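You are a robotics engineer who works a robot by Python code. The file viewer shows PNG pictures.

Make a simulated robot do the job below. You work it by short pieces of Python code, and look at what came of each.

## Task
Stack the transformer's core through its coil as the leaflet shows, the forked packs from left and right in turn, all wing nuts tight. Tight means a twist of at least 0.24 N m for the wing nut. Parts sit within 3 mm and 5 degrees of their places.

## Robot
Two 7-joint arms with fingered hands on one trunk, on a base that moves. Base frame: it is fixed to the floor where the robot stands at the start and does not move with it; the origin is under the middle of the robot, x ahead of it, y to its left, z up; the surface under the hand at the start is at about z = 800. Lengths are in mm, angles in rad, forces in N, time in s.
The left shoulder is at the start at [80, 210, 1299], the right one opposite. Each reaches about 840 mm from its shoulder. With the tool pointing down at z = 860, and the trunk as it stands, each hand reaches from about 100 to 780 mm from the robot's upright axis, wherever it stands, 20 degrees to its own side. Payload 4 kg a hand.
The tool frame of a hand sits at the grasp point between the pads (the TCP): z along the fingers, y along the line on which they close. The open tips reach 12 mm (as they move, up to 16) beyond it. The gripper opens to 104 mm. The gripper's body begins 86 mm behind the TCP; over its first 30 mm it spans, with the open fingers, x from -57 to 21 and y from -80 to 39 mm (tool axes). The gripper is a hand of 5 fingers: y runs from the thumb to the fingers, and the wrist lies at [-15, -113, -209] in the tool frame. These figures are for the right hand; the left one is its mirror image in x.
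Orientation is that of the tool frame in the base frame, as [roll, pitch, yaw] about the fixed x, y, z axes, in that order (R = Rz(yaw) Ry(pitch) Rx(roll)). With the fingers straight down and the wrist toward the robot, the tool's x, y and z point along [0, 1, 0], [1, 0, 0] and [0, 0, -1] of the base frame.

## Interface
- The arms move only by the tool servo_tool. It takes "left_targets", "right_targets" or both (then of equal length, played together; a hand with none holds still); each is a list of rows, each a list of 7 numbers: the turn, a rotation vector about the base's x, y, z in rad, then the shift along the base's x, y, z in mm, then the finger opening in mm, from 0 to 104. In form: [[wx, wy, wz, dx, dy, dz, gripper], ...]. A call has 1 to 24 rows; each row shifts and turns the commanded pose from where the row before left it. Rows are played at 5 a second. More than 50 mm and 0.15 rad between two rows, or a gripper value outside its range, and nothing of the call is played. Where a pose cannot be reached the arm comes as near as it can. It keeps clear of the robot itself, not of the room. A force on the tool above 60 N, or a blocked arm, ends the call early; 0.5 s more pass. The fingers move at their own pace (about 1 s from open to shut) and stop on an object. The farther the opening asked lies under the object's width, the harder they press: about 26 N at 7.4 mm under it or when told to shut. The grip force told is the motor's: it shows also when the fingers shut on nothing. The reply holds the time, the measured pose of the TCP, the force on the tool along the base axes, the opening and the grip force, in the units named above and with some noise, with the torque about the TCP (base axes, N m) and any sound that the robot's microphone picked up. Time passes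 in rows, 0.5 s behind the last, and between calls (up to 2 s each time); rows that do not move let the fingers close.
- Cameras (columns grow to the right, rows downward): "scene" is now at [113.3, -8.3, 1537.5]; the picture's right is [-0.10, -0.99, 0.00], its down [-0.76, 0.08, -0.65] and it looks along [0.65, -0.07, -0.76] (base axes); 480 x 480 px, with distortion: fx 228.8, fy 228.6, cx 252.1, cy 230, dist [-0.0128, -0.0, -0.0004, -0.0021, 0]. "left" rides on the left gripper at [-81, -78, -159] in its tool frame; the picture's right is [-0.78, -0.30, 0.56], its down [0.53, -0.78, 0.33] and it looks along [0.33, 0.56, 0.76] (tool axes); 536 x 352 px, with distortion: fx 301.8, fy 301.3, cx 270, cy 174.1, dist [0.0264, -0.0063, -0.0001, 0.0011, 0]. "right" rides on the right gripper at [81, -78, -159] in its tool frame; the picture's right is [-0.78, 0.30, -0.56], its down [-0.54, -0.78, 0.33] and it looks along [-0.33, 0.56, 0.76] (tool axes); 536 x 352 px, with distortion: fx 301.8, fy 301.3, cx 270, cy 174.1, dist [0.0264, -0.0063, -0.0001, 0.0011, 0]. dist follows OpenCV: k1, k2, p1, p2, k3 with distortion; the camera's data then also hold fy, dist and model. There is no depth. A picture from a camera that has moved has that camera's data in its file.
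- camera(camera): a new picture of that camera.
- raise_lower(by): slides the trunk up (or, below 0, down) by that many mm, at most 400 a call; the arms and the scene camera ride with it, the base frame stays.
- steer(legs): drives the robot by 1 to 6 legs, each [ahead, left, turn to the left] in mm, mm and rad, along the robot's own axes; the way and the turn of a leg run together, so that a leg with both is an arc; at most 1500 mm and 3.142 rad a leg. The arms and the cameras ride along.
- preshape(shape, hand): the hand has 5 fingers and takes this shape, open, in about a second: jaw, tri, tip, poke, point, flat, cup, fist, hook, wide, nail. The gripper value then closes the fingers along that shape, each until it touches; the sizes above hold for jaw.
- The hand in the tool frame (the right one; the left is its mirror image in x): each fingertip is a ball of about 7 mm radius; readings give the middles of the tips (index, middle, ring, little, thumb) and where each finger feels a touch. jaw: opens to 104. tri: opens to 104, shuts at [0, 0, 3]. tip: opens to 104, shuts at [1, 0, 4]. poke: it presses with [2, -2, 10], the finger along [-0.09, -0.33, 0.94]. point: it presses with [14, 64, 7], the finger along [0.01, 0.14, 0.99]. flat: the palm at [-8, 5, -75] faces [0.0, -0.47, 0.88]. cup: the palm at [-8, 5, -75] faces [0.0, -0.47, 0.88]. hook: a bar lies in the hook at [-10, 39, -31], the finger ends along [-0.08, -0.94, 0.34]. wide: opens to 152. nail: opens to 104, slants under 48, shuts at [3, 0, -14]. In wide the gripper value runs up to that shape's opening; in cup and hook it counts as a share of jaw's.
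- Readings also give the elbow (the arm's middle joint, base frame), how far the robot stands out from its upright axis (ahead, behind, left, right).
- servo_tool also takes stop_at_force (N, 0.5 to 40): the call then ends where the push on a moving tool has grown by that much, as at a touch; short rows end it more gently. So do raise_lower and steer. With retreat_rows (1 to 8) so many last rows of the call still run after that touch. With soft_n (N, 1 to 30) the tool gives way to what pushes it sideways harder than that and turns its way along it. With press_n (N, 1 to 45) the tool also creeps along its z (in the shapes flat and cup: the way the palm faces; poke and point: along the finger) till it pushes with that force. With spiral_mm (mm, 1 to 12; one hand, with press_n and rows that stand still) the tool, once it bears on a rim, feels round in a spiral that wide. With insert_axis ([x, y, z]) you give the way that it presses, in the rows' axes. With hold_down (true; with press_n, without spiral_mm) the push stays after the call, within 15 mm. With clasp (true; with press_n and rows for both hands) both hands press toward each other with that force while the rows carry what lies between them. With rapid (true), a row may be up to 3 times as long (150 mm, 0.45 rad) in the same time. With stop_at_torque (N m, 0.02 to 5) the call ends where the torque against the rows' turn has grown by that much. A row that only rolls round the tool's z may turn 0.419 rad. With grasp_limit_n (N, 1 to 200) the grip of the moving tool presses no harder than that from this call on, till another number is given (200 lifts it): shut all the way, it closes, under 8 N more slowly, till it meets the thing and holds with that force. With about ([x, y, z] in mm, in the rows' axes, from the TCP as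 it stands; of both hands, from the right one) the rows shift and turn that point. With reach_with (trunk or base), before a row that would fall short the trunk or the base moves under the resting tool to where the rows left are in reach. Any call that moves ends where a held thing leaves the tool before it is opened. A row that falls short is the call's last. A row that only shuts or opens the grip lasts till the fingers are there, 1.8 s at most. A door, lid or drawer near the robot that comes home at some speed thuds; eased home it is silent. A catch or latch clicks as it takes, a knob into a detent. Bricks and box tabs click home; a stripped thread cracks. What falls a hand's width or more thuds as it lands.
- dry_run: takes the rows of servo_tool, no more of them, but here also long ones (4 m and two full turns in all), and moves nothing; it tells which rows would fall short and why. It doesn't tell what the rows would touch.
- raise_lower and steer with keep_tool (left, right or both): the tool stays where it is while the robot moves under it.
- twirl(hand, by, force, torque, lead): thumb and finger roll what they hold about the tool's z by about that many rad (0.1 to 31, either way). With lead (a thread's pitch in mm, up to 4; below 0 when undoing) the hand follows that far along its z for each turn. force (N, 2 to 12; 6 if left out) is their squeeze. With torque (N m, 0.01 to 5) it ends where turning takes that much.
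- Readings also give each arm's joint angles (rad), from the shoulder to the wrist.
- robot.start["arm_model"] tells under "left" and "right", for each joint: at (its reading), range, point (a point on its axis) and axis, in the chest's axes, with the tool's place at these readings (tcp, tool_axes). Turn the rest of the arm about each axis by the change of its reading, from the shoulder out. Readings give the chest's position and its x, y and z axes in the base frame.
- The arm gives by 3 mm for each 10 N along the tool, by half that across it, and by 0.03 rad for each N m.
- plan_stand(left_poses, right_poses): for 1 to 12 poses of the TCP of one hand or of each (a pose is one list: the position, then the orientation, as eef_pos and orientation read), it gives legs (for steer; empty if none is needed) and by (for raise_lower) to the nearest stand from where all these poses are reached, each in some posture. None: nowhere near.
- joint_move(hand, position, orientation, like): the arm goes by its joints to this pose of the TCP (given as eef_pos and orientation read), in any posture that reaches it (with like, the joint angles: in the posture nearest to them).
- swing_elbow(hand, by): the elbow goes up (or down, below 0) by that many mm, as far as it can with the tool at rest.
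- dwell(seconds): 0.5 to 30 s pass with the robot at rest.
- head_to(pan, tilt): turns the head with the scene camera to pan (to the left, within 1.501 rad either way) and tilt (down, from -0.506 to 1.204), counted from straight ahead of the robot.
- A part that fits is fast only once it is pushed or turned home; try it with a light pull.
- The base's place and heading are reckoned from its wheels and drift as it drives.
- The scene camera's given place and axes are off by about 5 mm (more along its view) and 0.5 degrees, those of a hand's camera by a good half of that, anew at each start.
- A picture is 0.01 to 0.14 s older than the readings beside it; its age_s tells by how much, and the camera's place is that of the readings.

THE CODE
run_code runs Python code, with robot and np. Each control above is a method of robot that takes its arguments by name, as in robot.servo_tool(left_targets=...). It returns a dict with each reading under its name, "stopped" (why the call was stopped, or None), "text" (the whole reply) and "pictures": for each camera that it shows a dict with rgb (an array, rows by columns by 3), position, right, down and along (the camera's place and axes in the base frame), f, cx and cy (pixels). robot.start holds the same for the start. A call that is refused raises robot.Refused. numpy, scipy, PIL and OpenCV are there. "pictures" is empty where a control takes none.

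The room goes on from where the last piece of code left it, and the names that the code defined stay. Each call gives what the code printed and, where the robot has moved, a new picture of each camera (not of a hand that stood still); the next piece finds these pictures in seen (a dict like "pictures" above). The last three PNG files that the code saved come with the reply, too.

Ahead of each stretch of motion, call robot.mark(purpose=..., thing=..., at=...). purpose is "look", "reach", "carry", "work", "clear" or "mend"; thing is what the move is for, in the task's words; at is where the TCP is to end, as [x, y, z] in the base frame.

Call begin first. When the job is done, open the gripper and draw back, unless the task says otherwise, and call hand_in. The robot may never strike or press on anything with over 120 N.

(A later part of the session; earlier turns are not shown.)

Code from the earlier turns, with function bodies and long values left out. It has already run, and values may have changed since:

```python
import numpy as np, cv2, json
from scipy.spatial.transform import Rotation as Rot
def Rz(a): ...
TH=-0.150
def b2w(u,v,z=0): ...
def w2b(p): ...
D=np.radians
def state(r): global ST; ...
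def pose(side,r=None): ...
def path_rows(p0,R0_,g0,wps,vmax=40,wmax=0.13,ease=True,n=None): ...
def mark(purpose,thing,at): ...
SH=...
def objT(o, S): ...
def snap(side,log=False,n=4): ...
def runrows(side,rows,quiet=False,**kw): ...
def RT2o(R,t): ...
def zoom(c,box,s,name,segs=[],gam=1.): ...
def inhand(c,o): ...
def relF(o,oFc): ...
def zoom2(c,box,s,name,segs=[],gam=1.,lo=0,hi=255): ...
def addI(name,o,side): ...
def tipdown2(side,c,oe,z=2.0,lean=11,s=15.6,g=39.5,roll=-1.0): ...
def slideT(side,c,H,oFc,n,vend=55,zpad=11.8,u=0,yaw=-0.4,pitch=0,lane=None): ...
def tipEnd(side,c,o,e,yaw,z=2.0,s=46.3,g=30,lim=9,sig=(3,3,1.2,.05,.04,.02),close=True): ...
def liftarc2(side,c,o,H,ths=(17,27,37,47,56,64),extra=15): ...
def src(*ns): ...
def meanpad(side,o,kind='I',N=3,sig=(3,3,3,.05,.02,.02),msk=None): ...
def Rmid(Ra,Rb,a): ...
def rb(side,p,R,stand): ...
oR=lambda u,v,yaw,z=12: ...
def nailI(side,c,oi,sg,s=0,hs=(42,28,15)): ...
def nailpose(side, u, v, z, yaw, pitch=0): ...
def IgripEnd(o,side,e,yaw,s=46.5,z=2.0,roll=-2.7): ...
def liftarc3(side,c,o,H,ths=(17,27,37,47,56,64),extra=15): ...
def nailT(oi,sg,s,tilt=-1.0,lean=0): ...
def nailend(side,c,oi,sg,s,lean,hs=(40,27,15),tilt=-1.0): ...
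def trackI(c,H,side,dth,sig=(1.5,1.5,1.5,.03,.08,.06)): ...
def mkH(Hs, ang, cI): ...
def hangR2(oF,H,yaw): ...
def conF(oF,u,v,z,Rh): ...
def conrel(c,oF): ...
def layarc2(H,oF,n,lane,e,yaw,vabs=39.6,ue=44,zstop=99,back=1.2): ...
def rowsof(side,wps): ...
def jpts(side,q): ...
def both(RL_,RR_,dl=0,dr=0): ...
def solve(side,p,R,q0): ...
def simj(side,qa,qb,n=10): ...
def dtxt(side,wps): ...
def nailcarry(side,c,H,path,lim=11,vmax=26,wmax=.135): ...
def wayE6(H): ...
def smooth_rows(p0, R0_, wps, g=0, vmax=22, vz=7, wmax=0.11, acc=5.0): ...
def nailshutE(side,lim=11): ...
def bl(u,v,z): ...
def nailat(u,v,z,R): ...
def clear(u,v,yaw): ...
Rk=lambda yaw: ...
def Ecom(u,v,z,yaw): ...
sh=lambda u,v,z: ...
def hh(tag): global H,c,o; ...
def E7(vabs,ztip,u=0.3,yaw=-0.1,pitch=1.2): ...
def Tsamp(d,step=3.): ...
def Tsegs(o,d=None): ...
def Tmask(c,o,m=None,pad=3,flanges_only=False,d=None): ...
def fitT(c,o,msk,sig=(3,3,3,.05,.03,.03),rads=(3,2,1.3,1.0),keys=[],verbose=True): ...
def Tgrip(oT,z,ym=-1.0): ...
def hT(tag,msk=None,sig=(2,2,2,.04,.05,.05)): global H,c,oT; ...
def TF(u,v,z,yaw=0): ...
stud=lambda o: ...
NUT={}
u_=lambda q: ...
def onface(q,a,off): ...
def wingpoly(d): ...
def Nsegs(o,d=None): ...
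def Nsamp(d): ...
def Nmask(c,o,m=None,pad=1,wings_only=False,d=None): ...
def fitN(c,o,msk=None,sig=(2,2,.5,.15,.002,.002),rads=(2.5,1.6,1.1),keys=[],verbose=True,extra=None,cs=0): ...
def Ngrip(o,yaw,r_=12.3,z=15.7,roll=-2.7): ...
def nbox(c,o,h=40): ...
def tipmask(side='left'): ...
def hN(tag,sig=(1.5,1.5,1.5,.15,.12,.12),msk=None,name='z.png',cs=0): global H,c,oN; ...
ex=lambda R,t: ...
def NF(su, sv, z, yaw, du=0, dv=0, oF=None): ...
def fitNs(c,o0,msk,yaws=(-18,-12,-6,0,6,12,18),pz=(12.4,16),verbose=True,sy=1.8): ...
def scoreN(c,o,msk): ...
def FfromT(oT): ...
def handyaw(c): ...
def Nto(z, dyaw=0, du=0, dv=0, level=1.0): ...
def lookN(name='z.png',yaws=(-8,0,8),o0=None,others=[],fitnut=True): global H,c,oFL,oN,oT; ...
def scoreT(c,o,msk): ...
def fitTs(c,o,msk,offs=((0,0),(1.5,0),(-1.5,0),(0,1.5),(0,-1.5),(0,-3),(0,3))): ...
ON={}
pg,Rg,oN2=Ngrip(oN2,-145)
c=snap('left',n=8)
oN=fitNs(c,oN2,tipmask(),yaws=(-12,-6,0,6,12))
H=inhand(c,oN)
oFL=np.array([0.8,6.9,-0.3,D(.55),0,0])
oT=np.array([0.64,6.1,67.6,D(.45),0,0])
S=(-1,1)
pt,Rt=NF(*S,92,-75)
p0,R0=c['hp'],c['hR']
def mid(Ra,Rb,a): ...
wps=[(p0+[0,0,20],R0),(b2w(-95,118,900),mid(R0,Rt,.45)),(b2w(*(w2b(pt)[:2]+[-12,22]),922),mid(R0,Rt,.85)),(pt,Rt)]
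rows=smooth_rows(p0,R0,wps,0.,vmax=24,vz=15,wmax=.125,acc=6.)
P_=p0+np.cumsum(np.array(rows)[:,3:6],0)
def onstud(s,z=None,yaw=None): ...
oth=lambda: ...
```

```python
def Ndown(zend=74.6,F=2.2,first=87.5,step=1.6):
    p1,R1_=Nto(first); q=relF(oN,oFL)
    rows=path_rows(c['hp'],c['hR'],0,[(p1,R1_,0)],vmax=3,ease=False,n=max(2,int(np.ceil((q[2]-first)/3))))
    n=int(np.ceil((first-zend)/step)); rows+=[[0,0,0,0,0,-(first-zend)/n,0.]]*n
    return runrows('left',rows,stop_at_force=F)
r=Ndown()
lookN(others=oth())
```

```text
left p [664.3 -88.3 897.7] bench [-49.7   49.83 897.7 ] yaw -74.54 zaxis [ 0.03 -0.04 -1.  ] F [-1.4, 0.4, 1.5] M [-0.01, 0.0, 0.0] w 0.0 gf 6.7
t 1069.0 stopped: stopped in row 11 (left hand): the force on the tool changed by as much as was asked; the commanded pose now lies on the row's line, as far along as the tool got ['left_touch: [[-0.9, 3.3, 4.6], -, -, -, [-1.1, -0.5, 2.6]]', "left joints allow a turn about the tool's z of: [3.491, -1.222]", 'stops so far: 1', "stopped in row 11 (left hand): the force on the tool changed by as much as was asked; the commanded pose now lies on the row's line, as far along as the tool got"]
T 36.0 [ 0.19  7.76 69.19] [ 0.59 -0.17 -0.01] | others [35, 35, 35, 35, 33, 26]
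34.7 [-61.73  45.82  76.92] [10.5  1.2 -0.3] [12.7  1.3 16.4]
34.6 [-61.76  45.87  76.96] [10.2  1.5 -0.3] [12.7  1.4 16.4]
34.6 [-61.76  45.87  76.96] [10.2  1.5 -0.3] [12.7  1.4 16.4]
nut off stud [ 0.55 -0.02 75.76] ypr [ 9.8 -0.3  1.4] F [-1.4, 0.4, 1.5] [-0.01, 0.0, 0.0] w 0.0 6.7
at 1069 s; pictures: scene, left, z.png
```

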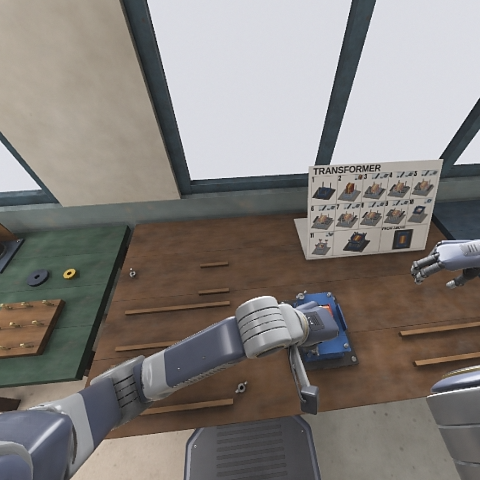

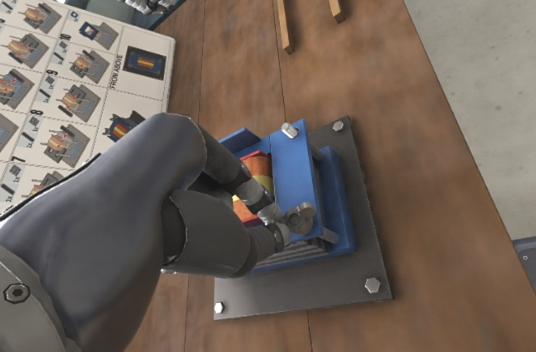

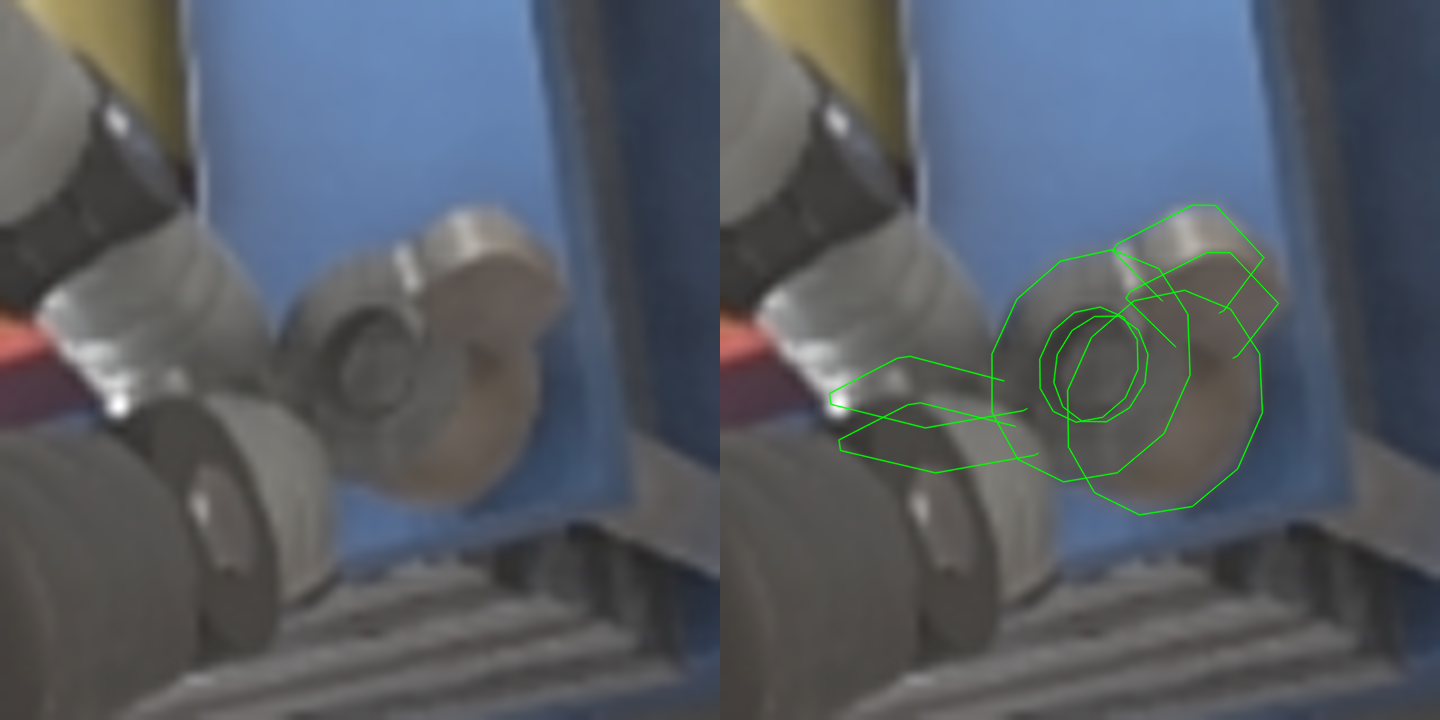

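```python
def Nturnrows(n,a=-0.148,g=0.):
    p0,R0=pose('left'); ax=p0+R0@H[1]; pp=p0.copy(); rows=[]
    for i in range(n):
        pn=ax+Rz(a*(i+1))@(p0-ax); pn[2]=p0[2]-1.25*abs(a)*(i+1)/2/np.pi
        rows.append([0,0,a,*map(float,pn-pp),g]); pp=pn
    return rows,pp
rows,pp=Nturnrows(15); t=robot.dry_run(left_targets=rows)['text']; print(t[:100])
if t.startswith('every row'):
    mark('work','wing nut',pp)
    r=runrows('left',rows,stop_at_torque=0.15)
    lookN(others=oth())
```

```text
every row is in reach
left fingertips at the last pose, as now bent (base frame): [[638.0, -98.0, 89
left p [ 646.5 -102.5  897.9] bench [-65.18  33.13 897.9 ] yaw 158.55 zaxis [-0.05  0.01 -1.  ] F [3.4, 0.2, 1.0] M [0.06, 0.02, -0.01] w 0.0 gf 7.1
t 1072.6 stopped: None ['left_touch: [[-0.9, 2.3, 3.9], -, -, -, [-1.0, -2.2, 4.1]]', "left joints allow a turn about the tool's z of: [1.047, -3.316]", 'stops so far: 1']
T 40.2 [-0.33  6.52 68.89] [ 0.48  0.15 -0.04] | others [40, 40, 40, 26, 20, 10]
34.4 [-62.09  45.22  76.64] [-110.6   -0.9    2. ] [13.1  0.1 16.7]
34.3 [-61.9   45.26  76.88] [-110.7   -0.8    2. ] [13.2 -0.  16.5]
30.4 [-62.47  44.06  76.33] [-109.     0.9   -3.9] [13.5  0.2 15.6]
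nut off stud [ 0.64  0.55 75.58] ypr [-111.2    1.8   -0.9] F [3.4, 0.2, 1.0] [0.06, 0.02, -0.01] w 0.0 7.1
at 1073 s; pictures: scene, left, z.png
```

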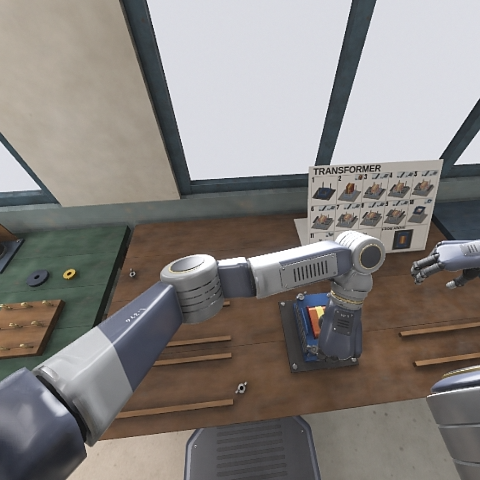

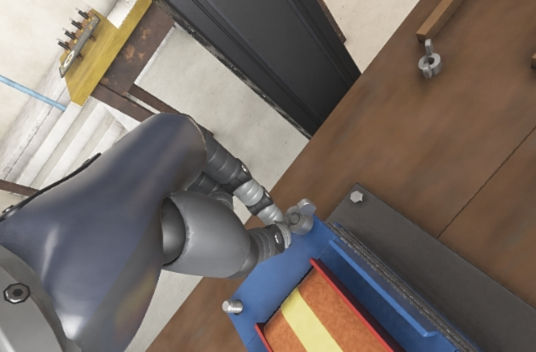

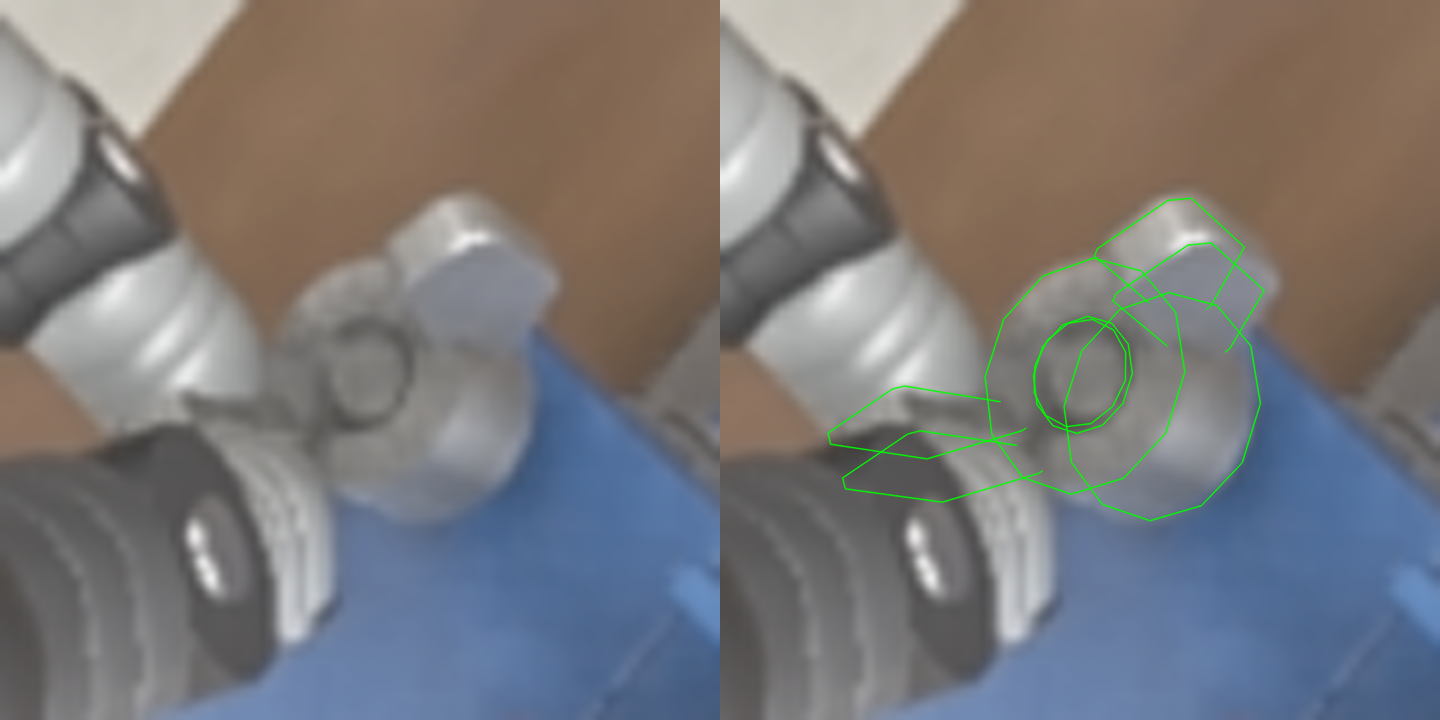

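```python
ON[(-1,1)]=[75.3,-113.]
pg,Rg,oN2=Ngrip(NUT['N1'],-145); p0,R0=pose('left')
pa=p0+[0,0,28]; pb=b2w(-85,125,920); ph=pg+[0,0,28]
wps=[(pa,R0),(pb,mid(R0,Rg,.55)),(ph,Rg)]
t=dtxt('left',[(*w,16) for w in wps]+[(pg,Rg,16)]); print(t,w2b(pg))
rows=smooth_rows(p0,R0,wps,16.,vmax=30,vz=17,wmax=.125,acc=9.)
P_=p0+np.cumsum(np.array(rows)[:,3:6],0); print(len(rows),np.array([w2b(p) for p in P_]).round(0).tolist())
if t.startswith('every'):
    mark('clear','wing nut',pa)
    r=runrows('left',[[0,0,0,0,0,0,16.]],quiet=True)
    mark('reach','wing nut',pg)
    r=runrows('left',rows)
    c=snap('left',n=8)
    oN2=fitN(c,oN2,tipmask(),sig=(3,3,.3,.15,.002,.002),cs=4)
    pg,Rg,oN2=Ngrip(oN2,-145); print('to go',Rz(-TH)@(pg-c['hp']),np.degrees(Rot.from_matrix(Rg@c['hR'].T).as_rotvec()).round(1))
    zoom2(c,nbox(c,oN2,50),7,'z.png',Nsegs(oN2),gam=.8)
```

```text
every row is in reach [-102.47  202.25  818.01]
13 [[-65.0, 33.0, 903.0], [-66.0, 35.0, 912.0], [-67.0, 43.0, 921.0], [-71.0, 58.0, 924.0], [-75.0, 78.0, 923.0], [-79.0, 98.0, 922.0], [-83.0, 118.0, 917.0], [-87.0, 136.0, 908.0], [-91.0, 153.0, 894.0], [-95.0, 169.0, 878.0], [-99.0, 186.0, 862.0], [-101.0, 197.0, 851.0], [-102.0, 202.0, 846.0]]
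left p [634.4  70.  844.1] bench [-102.93  201.89  844.1 ] yaw -146.04 zaxis [-0.04 -0.02 -1.  ] F [0.0, 0.3, 0.1] M [0.01, -0.02, 0.01] w 17.2 gf 0.0
t 1077.2 stopped: None ["left joints allow a turn about the tool's z of: [2.967, -2.618]", 'stops so far: 1']
N [-109.86  211.22   -1.56] [-55.8  -0.1  -0. ] {} n 62 med 0.08 sd [0.07 0.17 0.28] [0.3 0.1 0.1]
to go [  0.78   0.79 -26.63] [0.  0.1 0.1]
at 1077 s; pictures: scene, left, z.png
```

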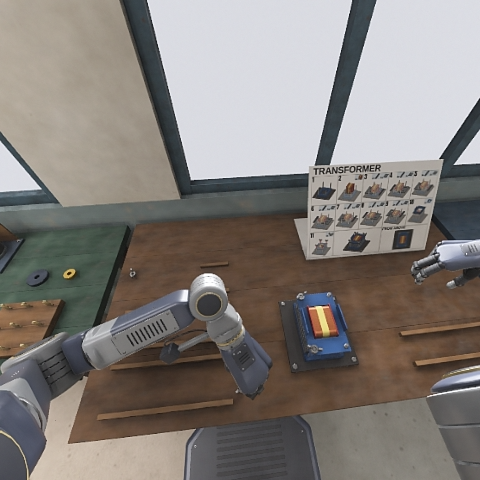

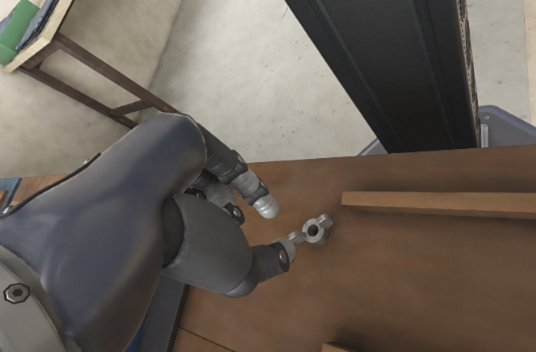

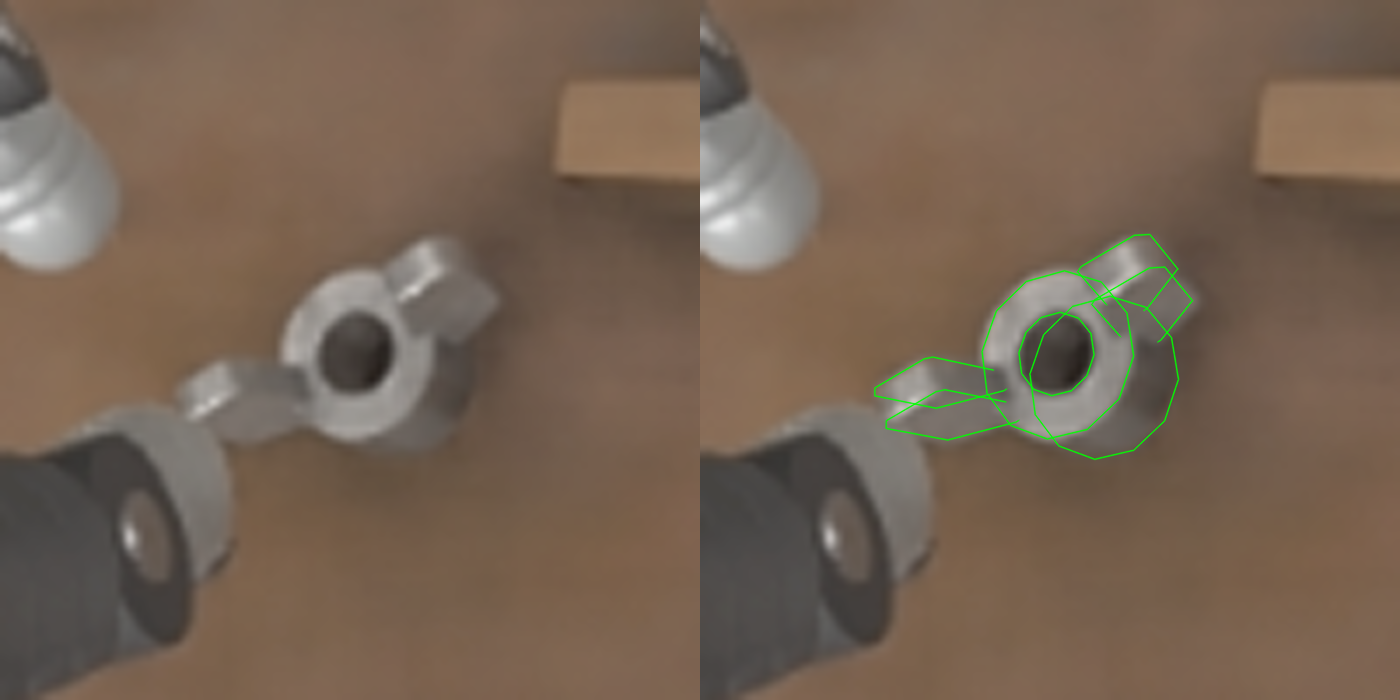

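```python
def Ntake(yaw):
    global c,oN2,oN,H,pg,Rg
    r=runrows('left',smooth_rows(c['hp'],c['hR'],[(pg+[0,0,8],Rg),(pg,Rg)],16.,vmax=12,vz=9,acc=4.))
    c=snap('left',n=8); oN2=fitN(c,oN2,tipmask(),sig=(3,3,.3,.15,.002,.002),cs=2)
    pg,Rg,oN2=Ngrip(oN2,yaw); e=c['hR'].T@(pg-c['hp']); print('to go (tool)',e.round(2),np.degrees(Rot.from_matrix(Rg@c['hR'].T).as_rotvec()).round(1))
    zoom2(c,nbox(c,oN2,40),9,'a.png',Nsegs(oN2),gam=.8)
    if r['stopped'] or abs(e[0])>1.2 or abs(e[1])>1.6 or abs(e[2])>1.5: return False
    H=inhand(c,oN2); r=runrows('left',[[0,0,0,0,0,0,0.]],grasp_limit_n=7)
    c=snap('left',n=8); oN=fitNs(c,oN2,tipmask(),yaws=(-12,-6,0,6,12)); H=inhand(c,oN)
    zoom2(c,nbox(c,oN,40),9,'z.png',Nsegs(oN),gam=.8); return True
print(Ntake(-145))
```

```text
left p [635.8  70.7 817.7] bench [-101.65  202.79  817.7 ] yaw -146.2 zaxis [-0.04 -0.02 -1.  ] F [-0.4, -0.2, -0.6] M [-0.03, 0.0, -0.01] w 17.2 gf 0.1
t 1078.2 stopped: None ["left joints allow a turn about the tool's z of: [3.316, -1.396]", 'stops so far: 1']
N [-109.66  210.58   -1.74] [-56.3  -0.1   0. ] {} n 63 med 0.1 sd [0.08 0.19 0.28] [0.4 0.1 0.1]
to go (tool) [ 0.22 -0.78 -0.48] [-0.   0.1 -0.2]
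left p [635.9  70.7 818. ] bench [-101.55  202.8   818.  ] yaw -146.04 zaxis [-0.04 -0.02 -1.  ] F [-1.0, 0.3, -0.1] M [0.0, 0.0, 0.0] w 0.1 gf 2.9
t 1079.7 stopped: None ['left_mean force: [0.0, -0.16, 0.54]', 'left_touch: [[-1.8, 1.6, 4.1], -, -, -, [0.3, -3.1, 2.8]]', 'right_mean force: [-0.27, 0.14, -0.18]', "left joints allow a turn about the tool's z of: [3.316, -1.396]", 'stops so far: 1']
42.4 [-108.3   210.64   -1.99] [-61.2   1.3  -1. ] [11.9 -0.5 15.7]
42.4 [-108.36  210.5    -2.14] [-60.9   1.1  -1.1] [11.8 -0.5 15.8]
42.4 [-108.36  210.5    -2.14] [-60.9   1.1  -1.1] [11.8 -0.5 15.8]
True
at 1080 s; pictures: scene, left, a.png, z.png
```

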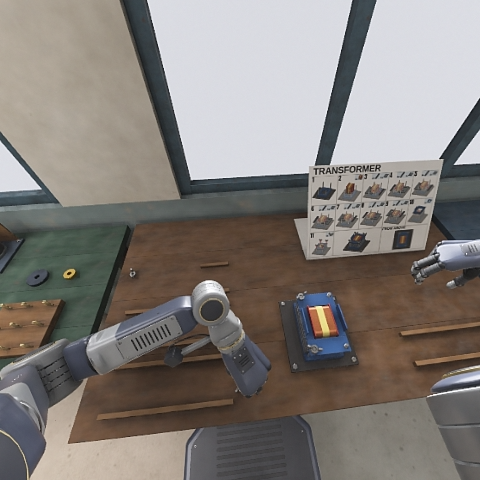

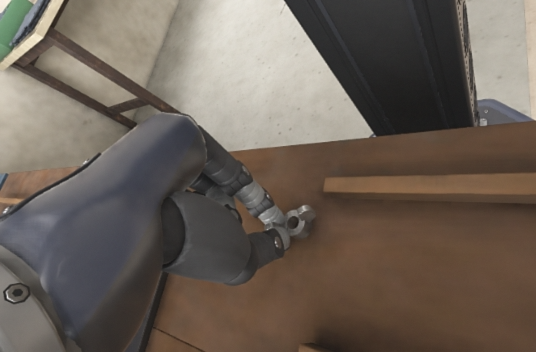

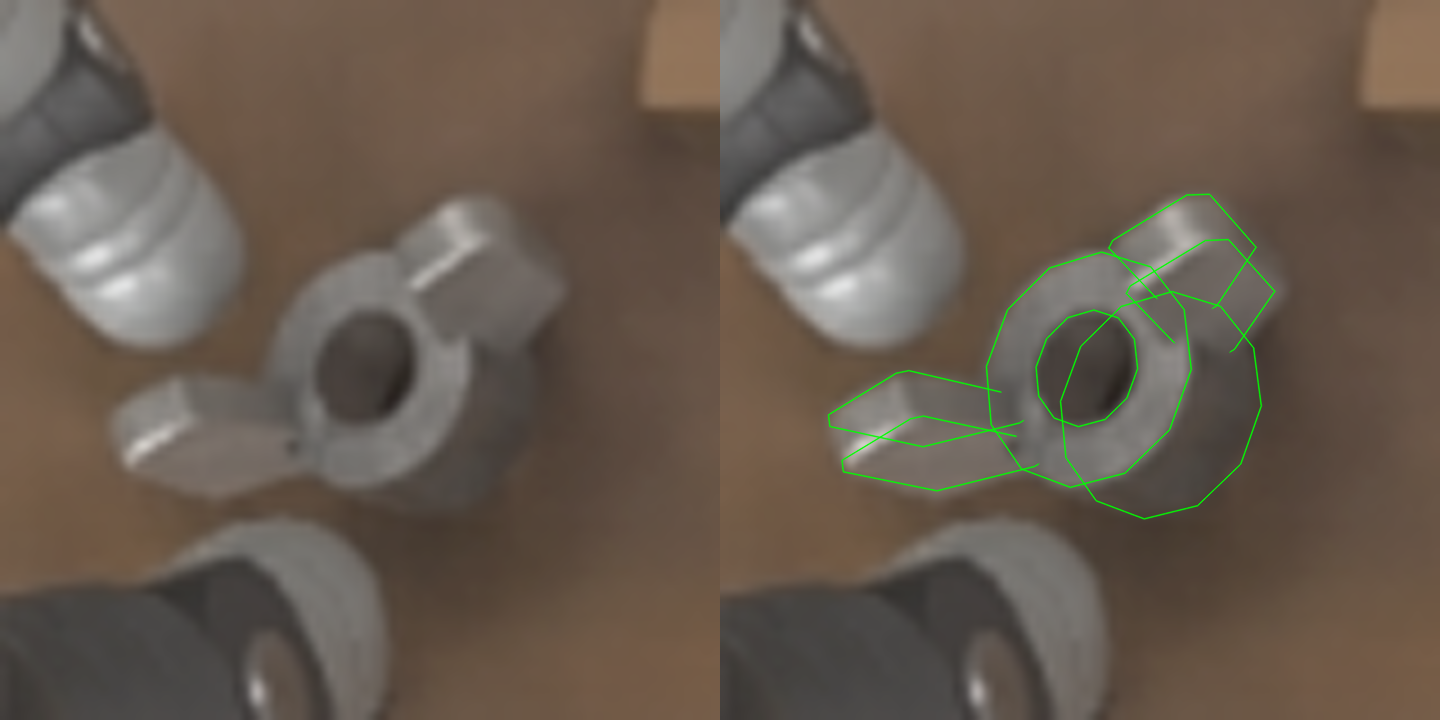

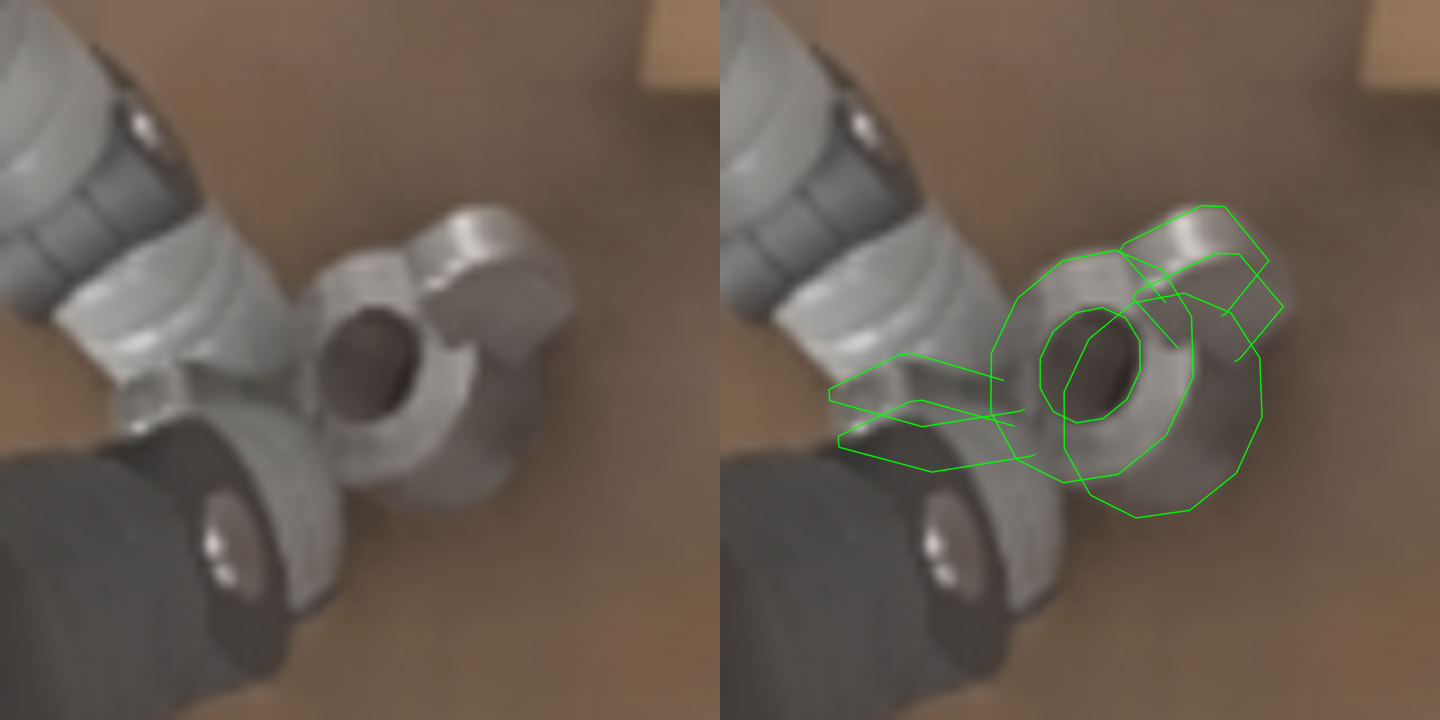

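```python
oFL=np.array([0.6,7.2,0.8,D(.55),0,0]); oT=np.array([0.45,6.4,68.7,D(.45),0,0])
S=(-1,-1); pt,Rt=NF(*S,91.5,-55); p0,R0=c['hp'],c['hR']
wps=[(p0+[0,0,20],R0),(b2w(-97,120,900),mid(R0,Rt,.35)),(b2w(-80,25,926),mid(R0,Rt,.72)),(pt+[0,0,6],mid(R0,Rt,.97)),(pt,Rt)]
t=dtxt('left',[(*w,0) for w in wps]); print(w2b(pt),t)
rows=smooth_rows(p0,R0,wps,0.,vmax=26,vz=15,wmax=.125,acc=6.)
P_=p0+np.cumsum(np.array(rows)[:,3:6],0); print(len(rows),np.array([w2b(p) for p in P_]).round(0).tolist())
r=runrows('left',[[0,0,0,0,0,0,0.]])
if t.startswith('every') and ST['left_gripper_force']>5.5:
    mark('carry','wing nut',NF(*S,75.7,-55)[0])
    r=runrows('left',rows)
    lookN(others=oth())
    zoom(c,(0,0,536,352),2,'l.png',Tsegs(oT)+stud(oFL)+Nsegs(oN),gam=.8)
```

```text
[-50.28 -24.58 911.72] every row is in reach
16 [[-102.0, 200.0, 825.0], [-102.0, 195.0, 839.0], [-101.0, 181.0, 852.0], [-100.0, 165.0, 865.0], [-99.0, 148.0, 878.0], [-98.0, 131.0, 891.0], [-96.0, 113.0, 901.0], [-92.0, 95.0, 907.0], [-89.0, 76.0, 912.0], [-86.0, 57.0, 917.0], [-82.0, 38.0, 922.0], [-77.0, 21.0, 925.0], [-68.0, 6.0, 923.0], [-60.0, -9.0, 920.0], [-53.0, -20.0, 915.0], [-50.0, -25.0, 912.0]]
left p [635.8  70.6 818.1] bench [-101.63  202.69  818.1 ] yaw -146.21 zaxis [-0.04 -0.02 -1.  ] F [0.0, -0.5, -0.6] M [0.01, 0.0, -0.05] w 0.2 gf 3.3
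t 1080.1 stopped: None ['left_mean force: [0.08, -0.16, -0.14]', 'left_touch: [[-1.9, 1.1, 4.0], -, -, -, [-0.7, -3.2, 4.0]]', 'right_mean force: [-0.06, 0.16, 0.28]', "left joints allow a turn about the tool's z of: [3.316, -1.396]", 'stops so far: 1']
at 1080 s; pictures: scene
```

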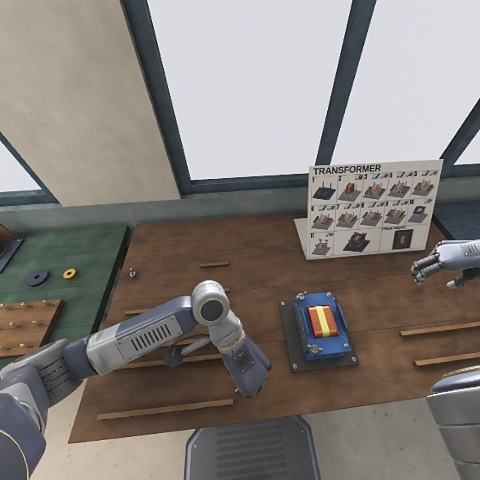

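```python
r=runrows('left',[[0,0,0,0,0,0,0.]]*2,grasp_limit_n=8.5)
c=snap('left',n=8); oN=fitNs(c,oN,tipmask(),yaws=(-12,-6,0,6,12)); H=inhand(c,oN)
zoom2(c,nbox(c,oN,40),9,'z.png',Nsegs(oN),gam=.8); print(ST['left_fingertips'])
```

```text
left p [635.8  70.6 818.1] bench [-101.63  202.69  818.1 ] yaw -146.21 zaxis [-0.04 -0.02 -1.  ] F [1.0, 0.7, 0.0] M [0.01, -0.01, 0.04] w 0.2 gf 3.7
t 1080.7 stopped: None ['left_mean force: [-0.14, 0.09, 0.21]', 'left_touch: [[-1.0, 0.8, 4.3], -, -, -, [-0.7, -3.0, 2.7]]', 'right_mean force: [-0.1, -0.24, -0.03]', "left joints allow a turn about the tool's z of: [3.316, -1.396]", 'stops so far: 1']
44.0 [-108.34  210.97   -2.04] [-61.8   1.4  -0.2] [11.9 -0.6 15.9]
43.1 [-108.37  210.88   -2.12] [-61.6   1.2  -0.3] [11.9 -0.6 16. ]
43.1 [-108.35  210.92   -2.09] [-61.7   1.3  -0.2] [11.9 -0.6 16. ]
[[-1.0, 6.2, 4.0], [9.3, -2.3, -53.9], [24.4, -6.8, -60.8], [36.9, -7.2, -66.8], [-0.3, -9.1, 2.2]]
at 1081 s; pictures: scene, z.png
```

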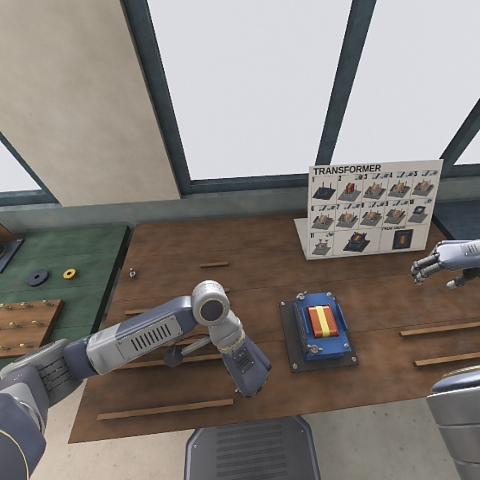

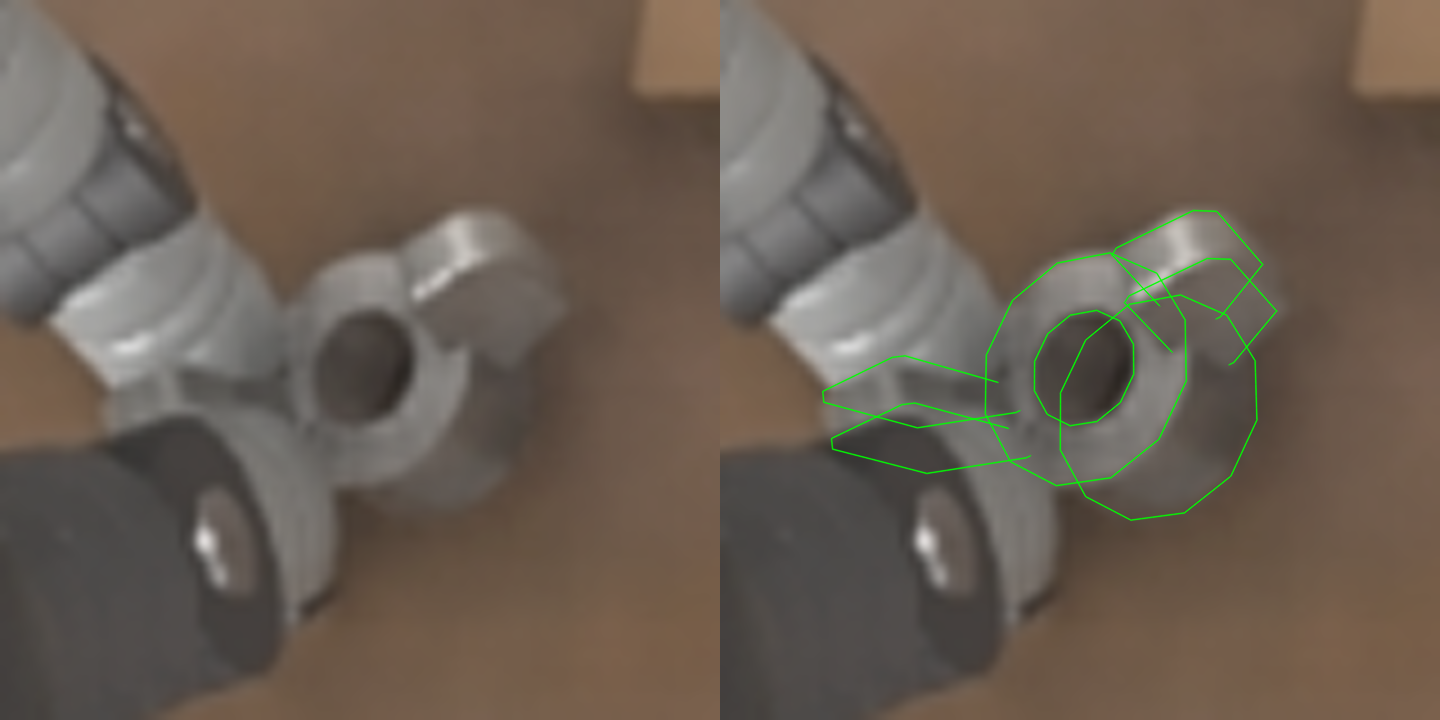

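```python
r=runrows('left',[[0,0,0,0,0,0,0.]]*2,grasp_limit_n=13)
c=snap('left',n=8); oN=fitNs(c,oN,tipmask(),yaws=(-12,-6,0,6,12)); H=inhand(c,oN)
zoom2(c,nbox(c,oN,40),9,'z.png',Nsegs(oN),gam=.8); print(ST['left_fingertips'])
```

```text
left p [634.   70.6 818.8] bench [-103.41  202.42  818.8 ] yaw -146.21 zaxis [-0.04 -0.02 -1.  ] F [0.5, -0.4, 0.6] M [0.0, 0.01, -0.02] w 0.2 gf 5.9
t 1081.3 stopped: None ['left_mean force: [0.3, -0.22, -0.08]', 'left_touch: [[-2.1, 1.5, 5.0], -, -, -, [-0.3, -1.7, 3.1]]', 'right_mean force: [0.29, -0.16, 0.01]', "left joints allow a turn about the tool's z of: [3.316, -1.396]", 'stops so far: 1']
41.8 [-108.73  211.68   -1.84] [-63.3   1.1   0.7] [12.5 -0.4 16.1]
40.9 [-108.73  211.6    -1.9 ] [-63.1   1.    0.5] [12.5 -0.4 16.2]
40.9 [-108.73  211.6    -1.9 ] [-63.1   1.    0.5] [12.5 -0.4 16.2]
[[-2.4, 6.2, 4.5], [9.0, -3.0, -56.6], [25.4, -5.5, -64.3], [36.7, -5.9, -69.0], [-0.8, -7.6, 3.3]]
at 1081 s; pictures: scene, z.png
```

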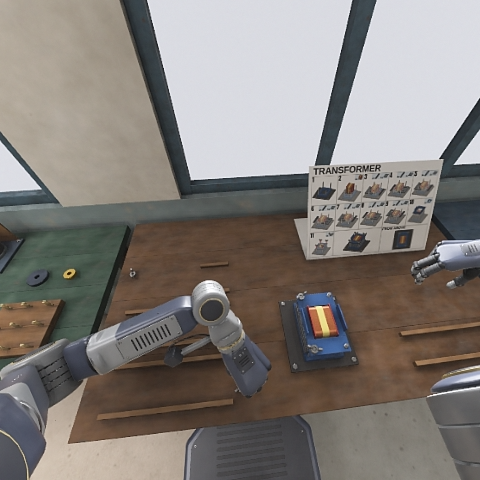

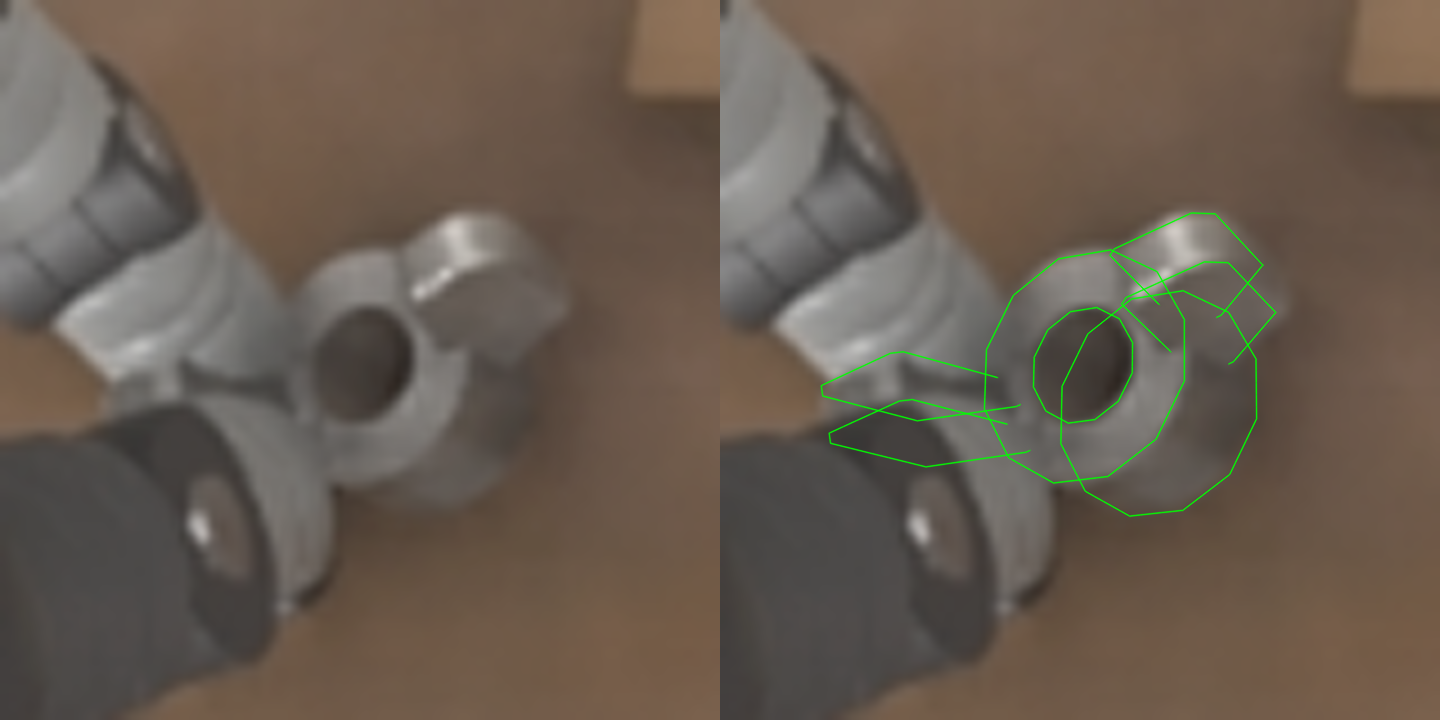

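```python
pt,Rt=NF(*S,91.5,-55); p0,R0=c['hp'],c['hR']
wps=[(p0+[0,0,20],R0),(b2w(-97,120,900),mid(R0,Rt,.35)),(b2w(-80,25,926),mid(R0,Rt,.72)),(pt+[0,0,6],mid(R0,Rt,.97)),(pt,Rt)]
rows=smooth_rows(p0,R0,wps,0.,vmax=26,vz=13,wmax=.125,acc=5.)
mark('carry','wing nut',NF(*S,75.7,-55)[0])
r=runrows('left',rows)
lookN(others=oth())
zoom(c,(0,0,536,352),2,'l.png',Tsegs(oT)+stud(oFL)+Nsegs(oN),gam=.8)
```

```text
left p [ 653.  -158.8  912.9] bench [-50.34 -21.57 912.9 ] yaw -54.29 zaxis [ 0.04 -0.05 -1.  ] F [-0.8, -0.2, -1.0] M [-0.01, 0.01, -0.04] w 0.2 gf 6.0
t 1085.1 stopped: None ['left_touch: [[-1.6, 1.7, 3.8], -, -, -, [-1.5, -3.0, 2.7]]', "left joints allow a turn about the tool's z of: [3.491, -1.047]", 'stops so far: 1']
T 50.2 [-0.06  6.45 69.1 ] [ 0.51 -0.    0.06] | others [50, 50, 50, 50, 42, 38]
35.3 [-61.94 -27.94  93.12] [29.2  1.6  0. ] [12.5 -1.1 16.1]
35.3 [-61.92 -27.96  93.11] [29.4  1.4  0. ] [12.5 -1.2 16.1]
35.3 [-61.92 -27.96  93.11] [29.4  1.4  0. ] [12.5 -1.2 16.1]
nut off stud [-0.28  3.48 91.86] ypr [28.6 -0.1  1.6] F [-0.8, -0.2, -1.0] [-0.01, 0.01, -0.04] w 0.2 6.0
at 1085 s; pictures: scene, left, z.png, l.png
```

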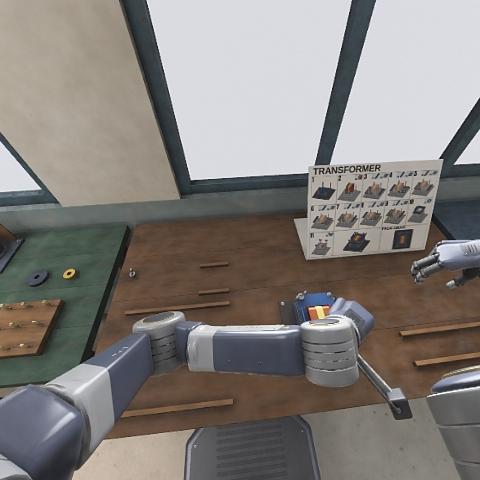

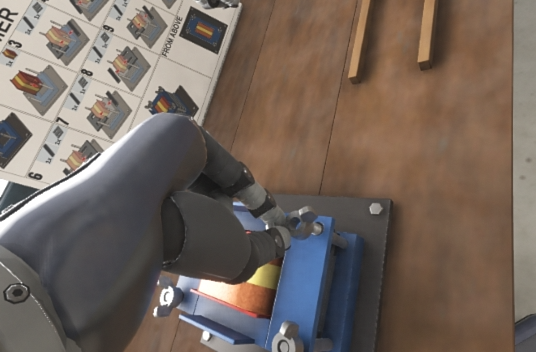

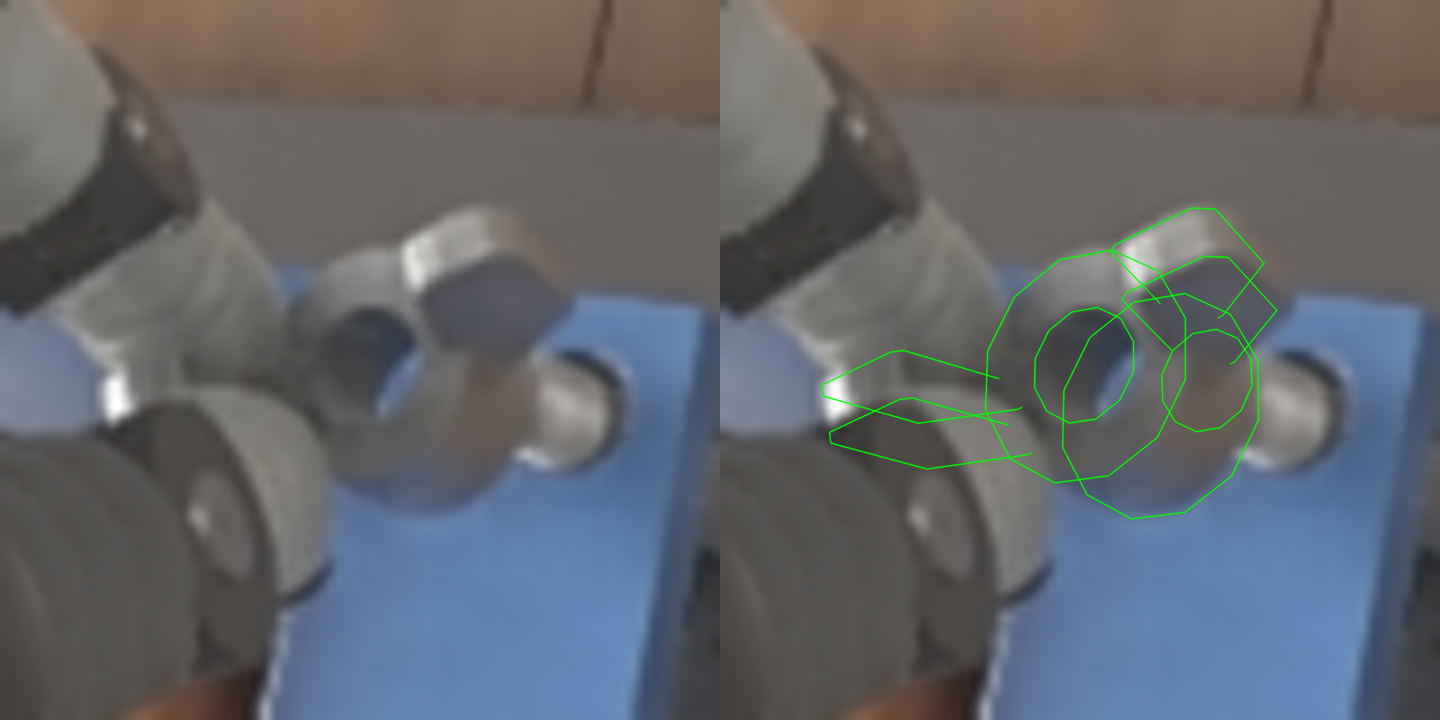

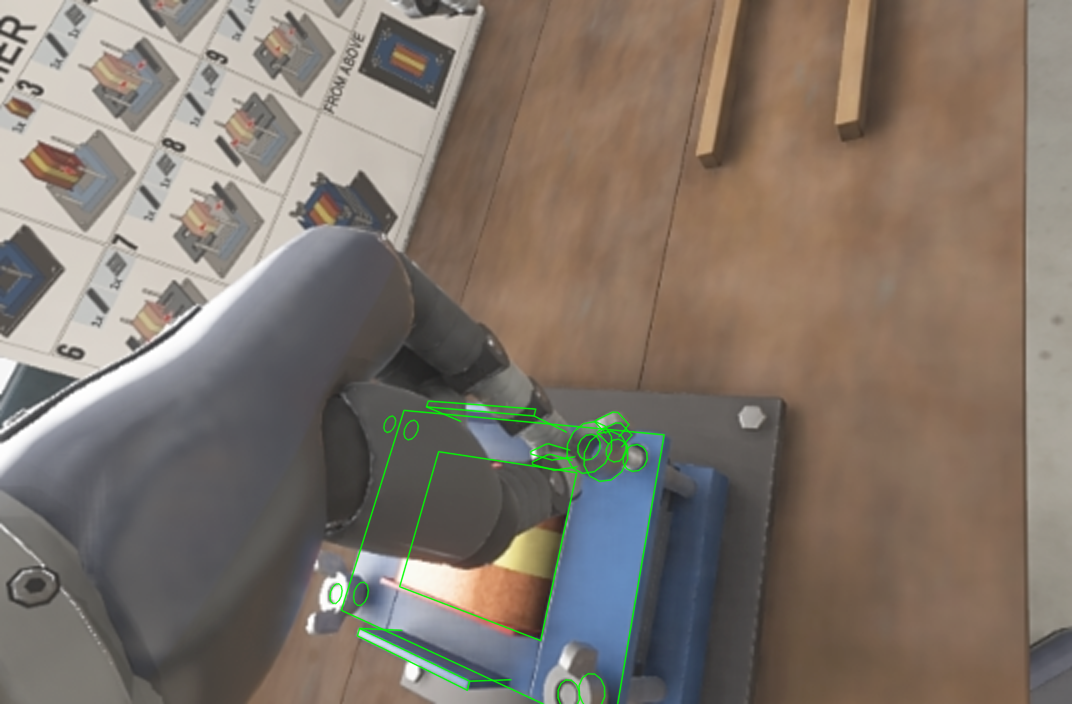

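```python
def Ndown(zend=74.6,F=2.2,first=88,step=1.6):
    p1,R1_=Nto(first); q=relF(oN,oFL); d=np.linalg.norm(p1-c['hp'])
    rows=path_rows(c['hp'],c['hR'],0,[(p1,R1_,0)],vmax=3,ease=False,n=max(2,int(np.ceil(d/2.2))))
    n=int(np.ceil((first-zend)/step)); rows+=[[0,0,0,0,0,-(first-zend)/n,0.]]*n
    return runrows('left',rows,stop_at_force=F)
r=Ndown()
lookN(others=oth())
```

```text
left p [ 652.8 -161.9  897.3] bench [-50.08 -24.66 897.3 ] yaw -54.46 zaxis [ 0.05 -0.08 -1.  ] F [0.9, 0.6, -0.2] M [0.0, -0.01, 0.04] w 0.2 gf 7.4
t 1087.9 stopped: stopped in row 12 (left hand): the force on the tool changed by as much as was asked; the commanded pose now lies on the row's line, as far along as the tool got ['left_touch: [[-0.5, 1.6, 4.2], -, -, -, [-1.3, -3.1, 3.8]]', "left joints allow a turn about the tool's z of: [3.491, -1.047]", 'stops so far: 1', "stopped in row 12 (left hand): the force on the tool changed by as much as was asked; the commanded pose now lies on the row's line, as far along as the tool got"]
T 37.3 [-0.65  5.31 69.24] [ 0.44 -0.04  0.03] | others [37, 37, 35, 32, 27, 27]
36.0 [-62.42 -32.17  77.18] [29.7  0.3  2.4] [12.4 -1.1 16.5]
36.0 [-62.42 -32.17  77.18] [29.7  0.3  2.4] [12.4 -1.1 16.5]
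36.0 [-62.37 -32.17  77.16] [29.9  0.1  2.3] [12.4 -1.2 16.5]
nut off stud [-0.13  0.3  75.78] ypr [29.2  2.3  0.3] F [0.9, 0.6, -0.2] [0.0, -0.01, 0.04] w 0.2 7.4
at 1088 s; pictures: scene, left, z.png
```

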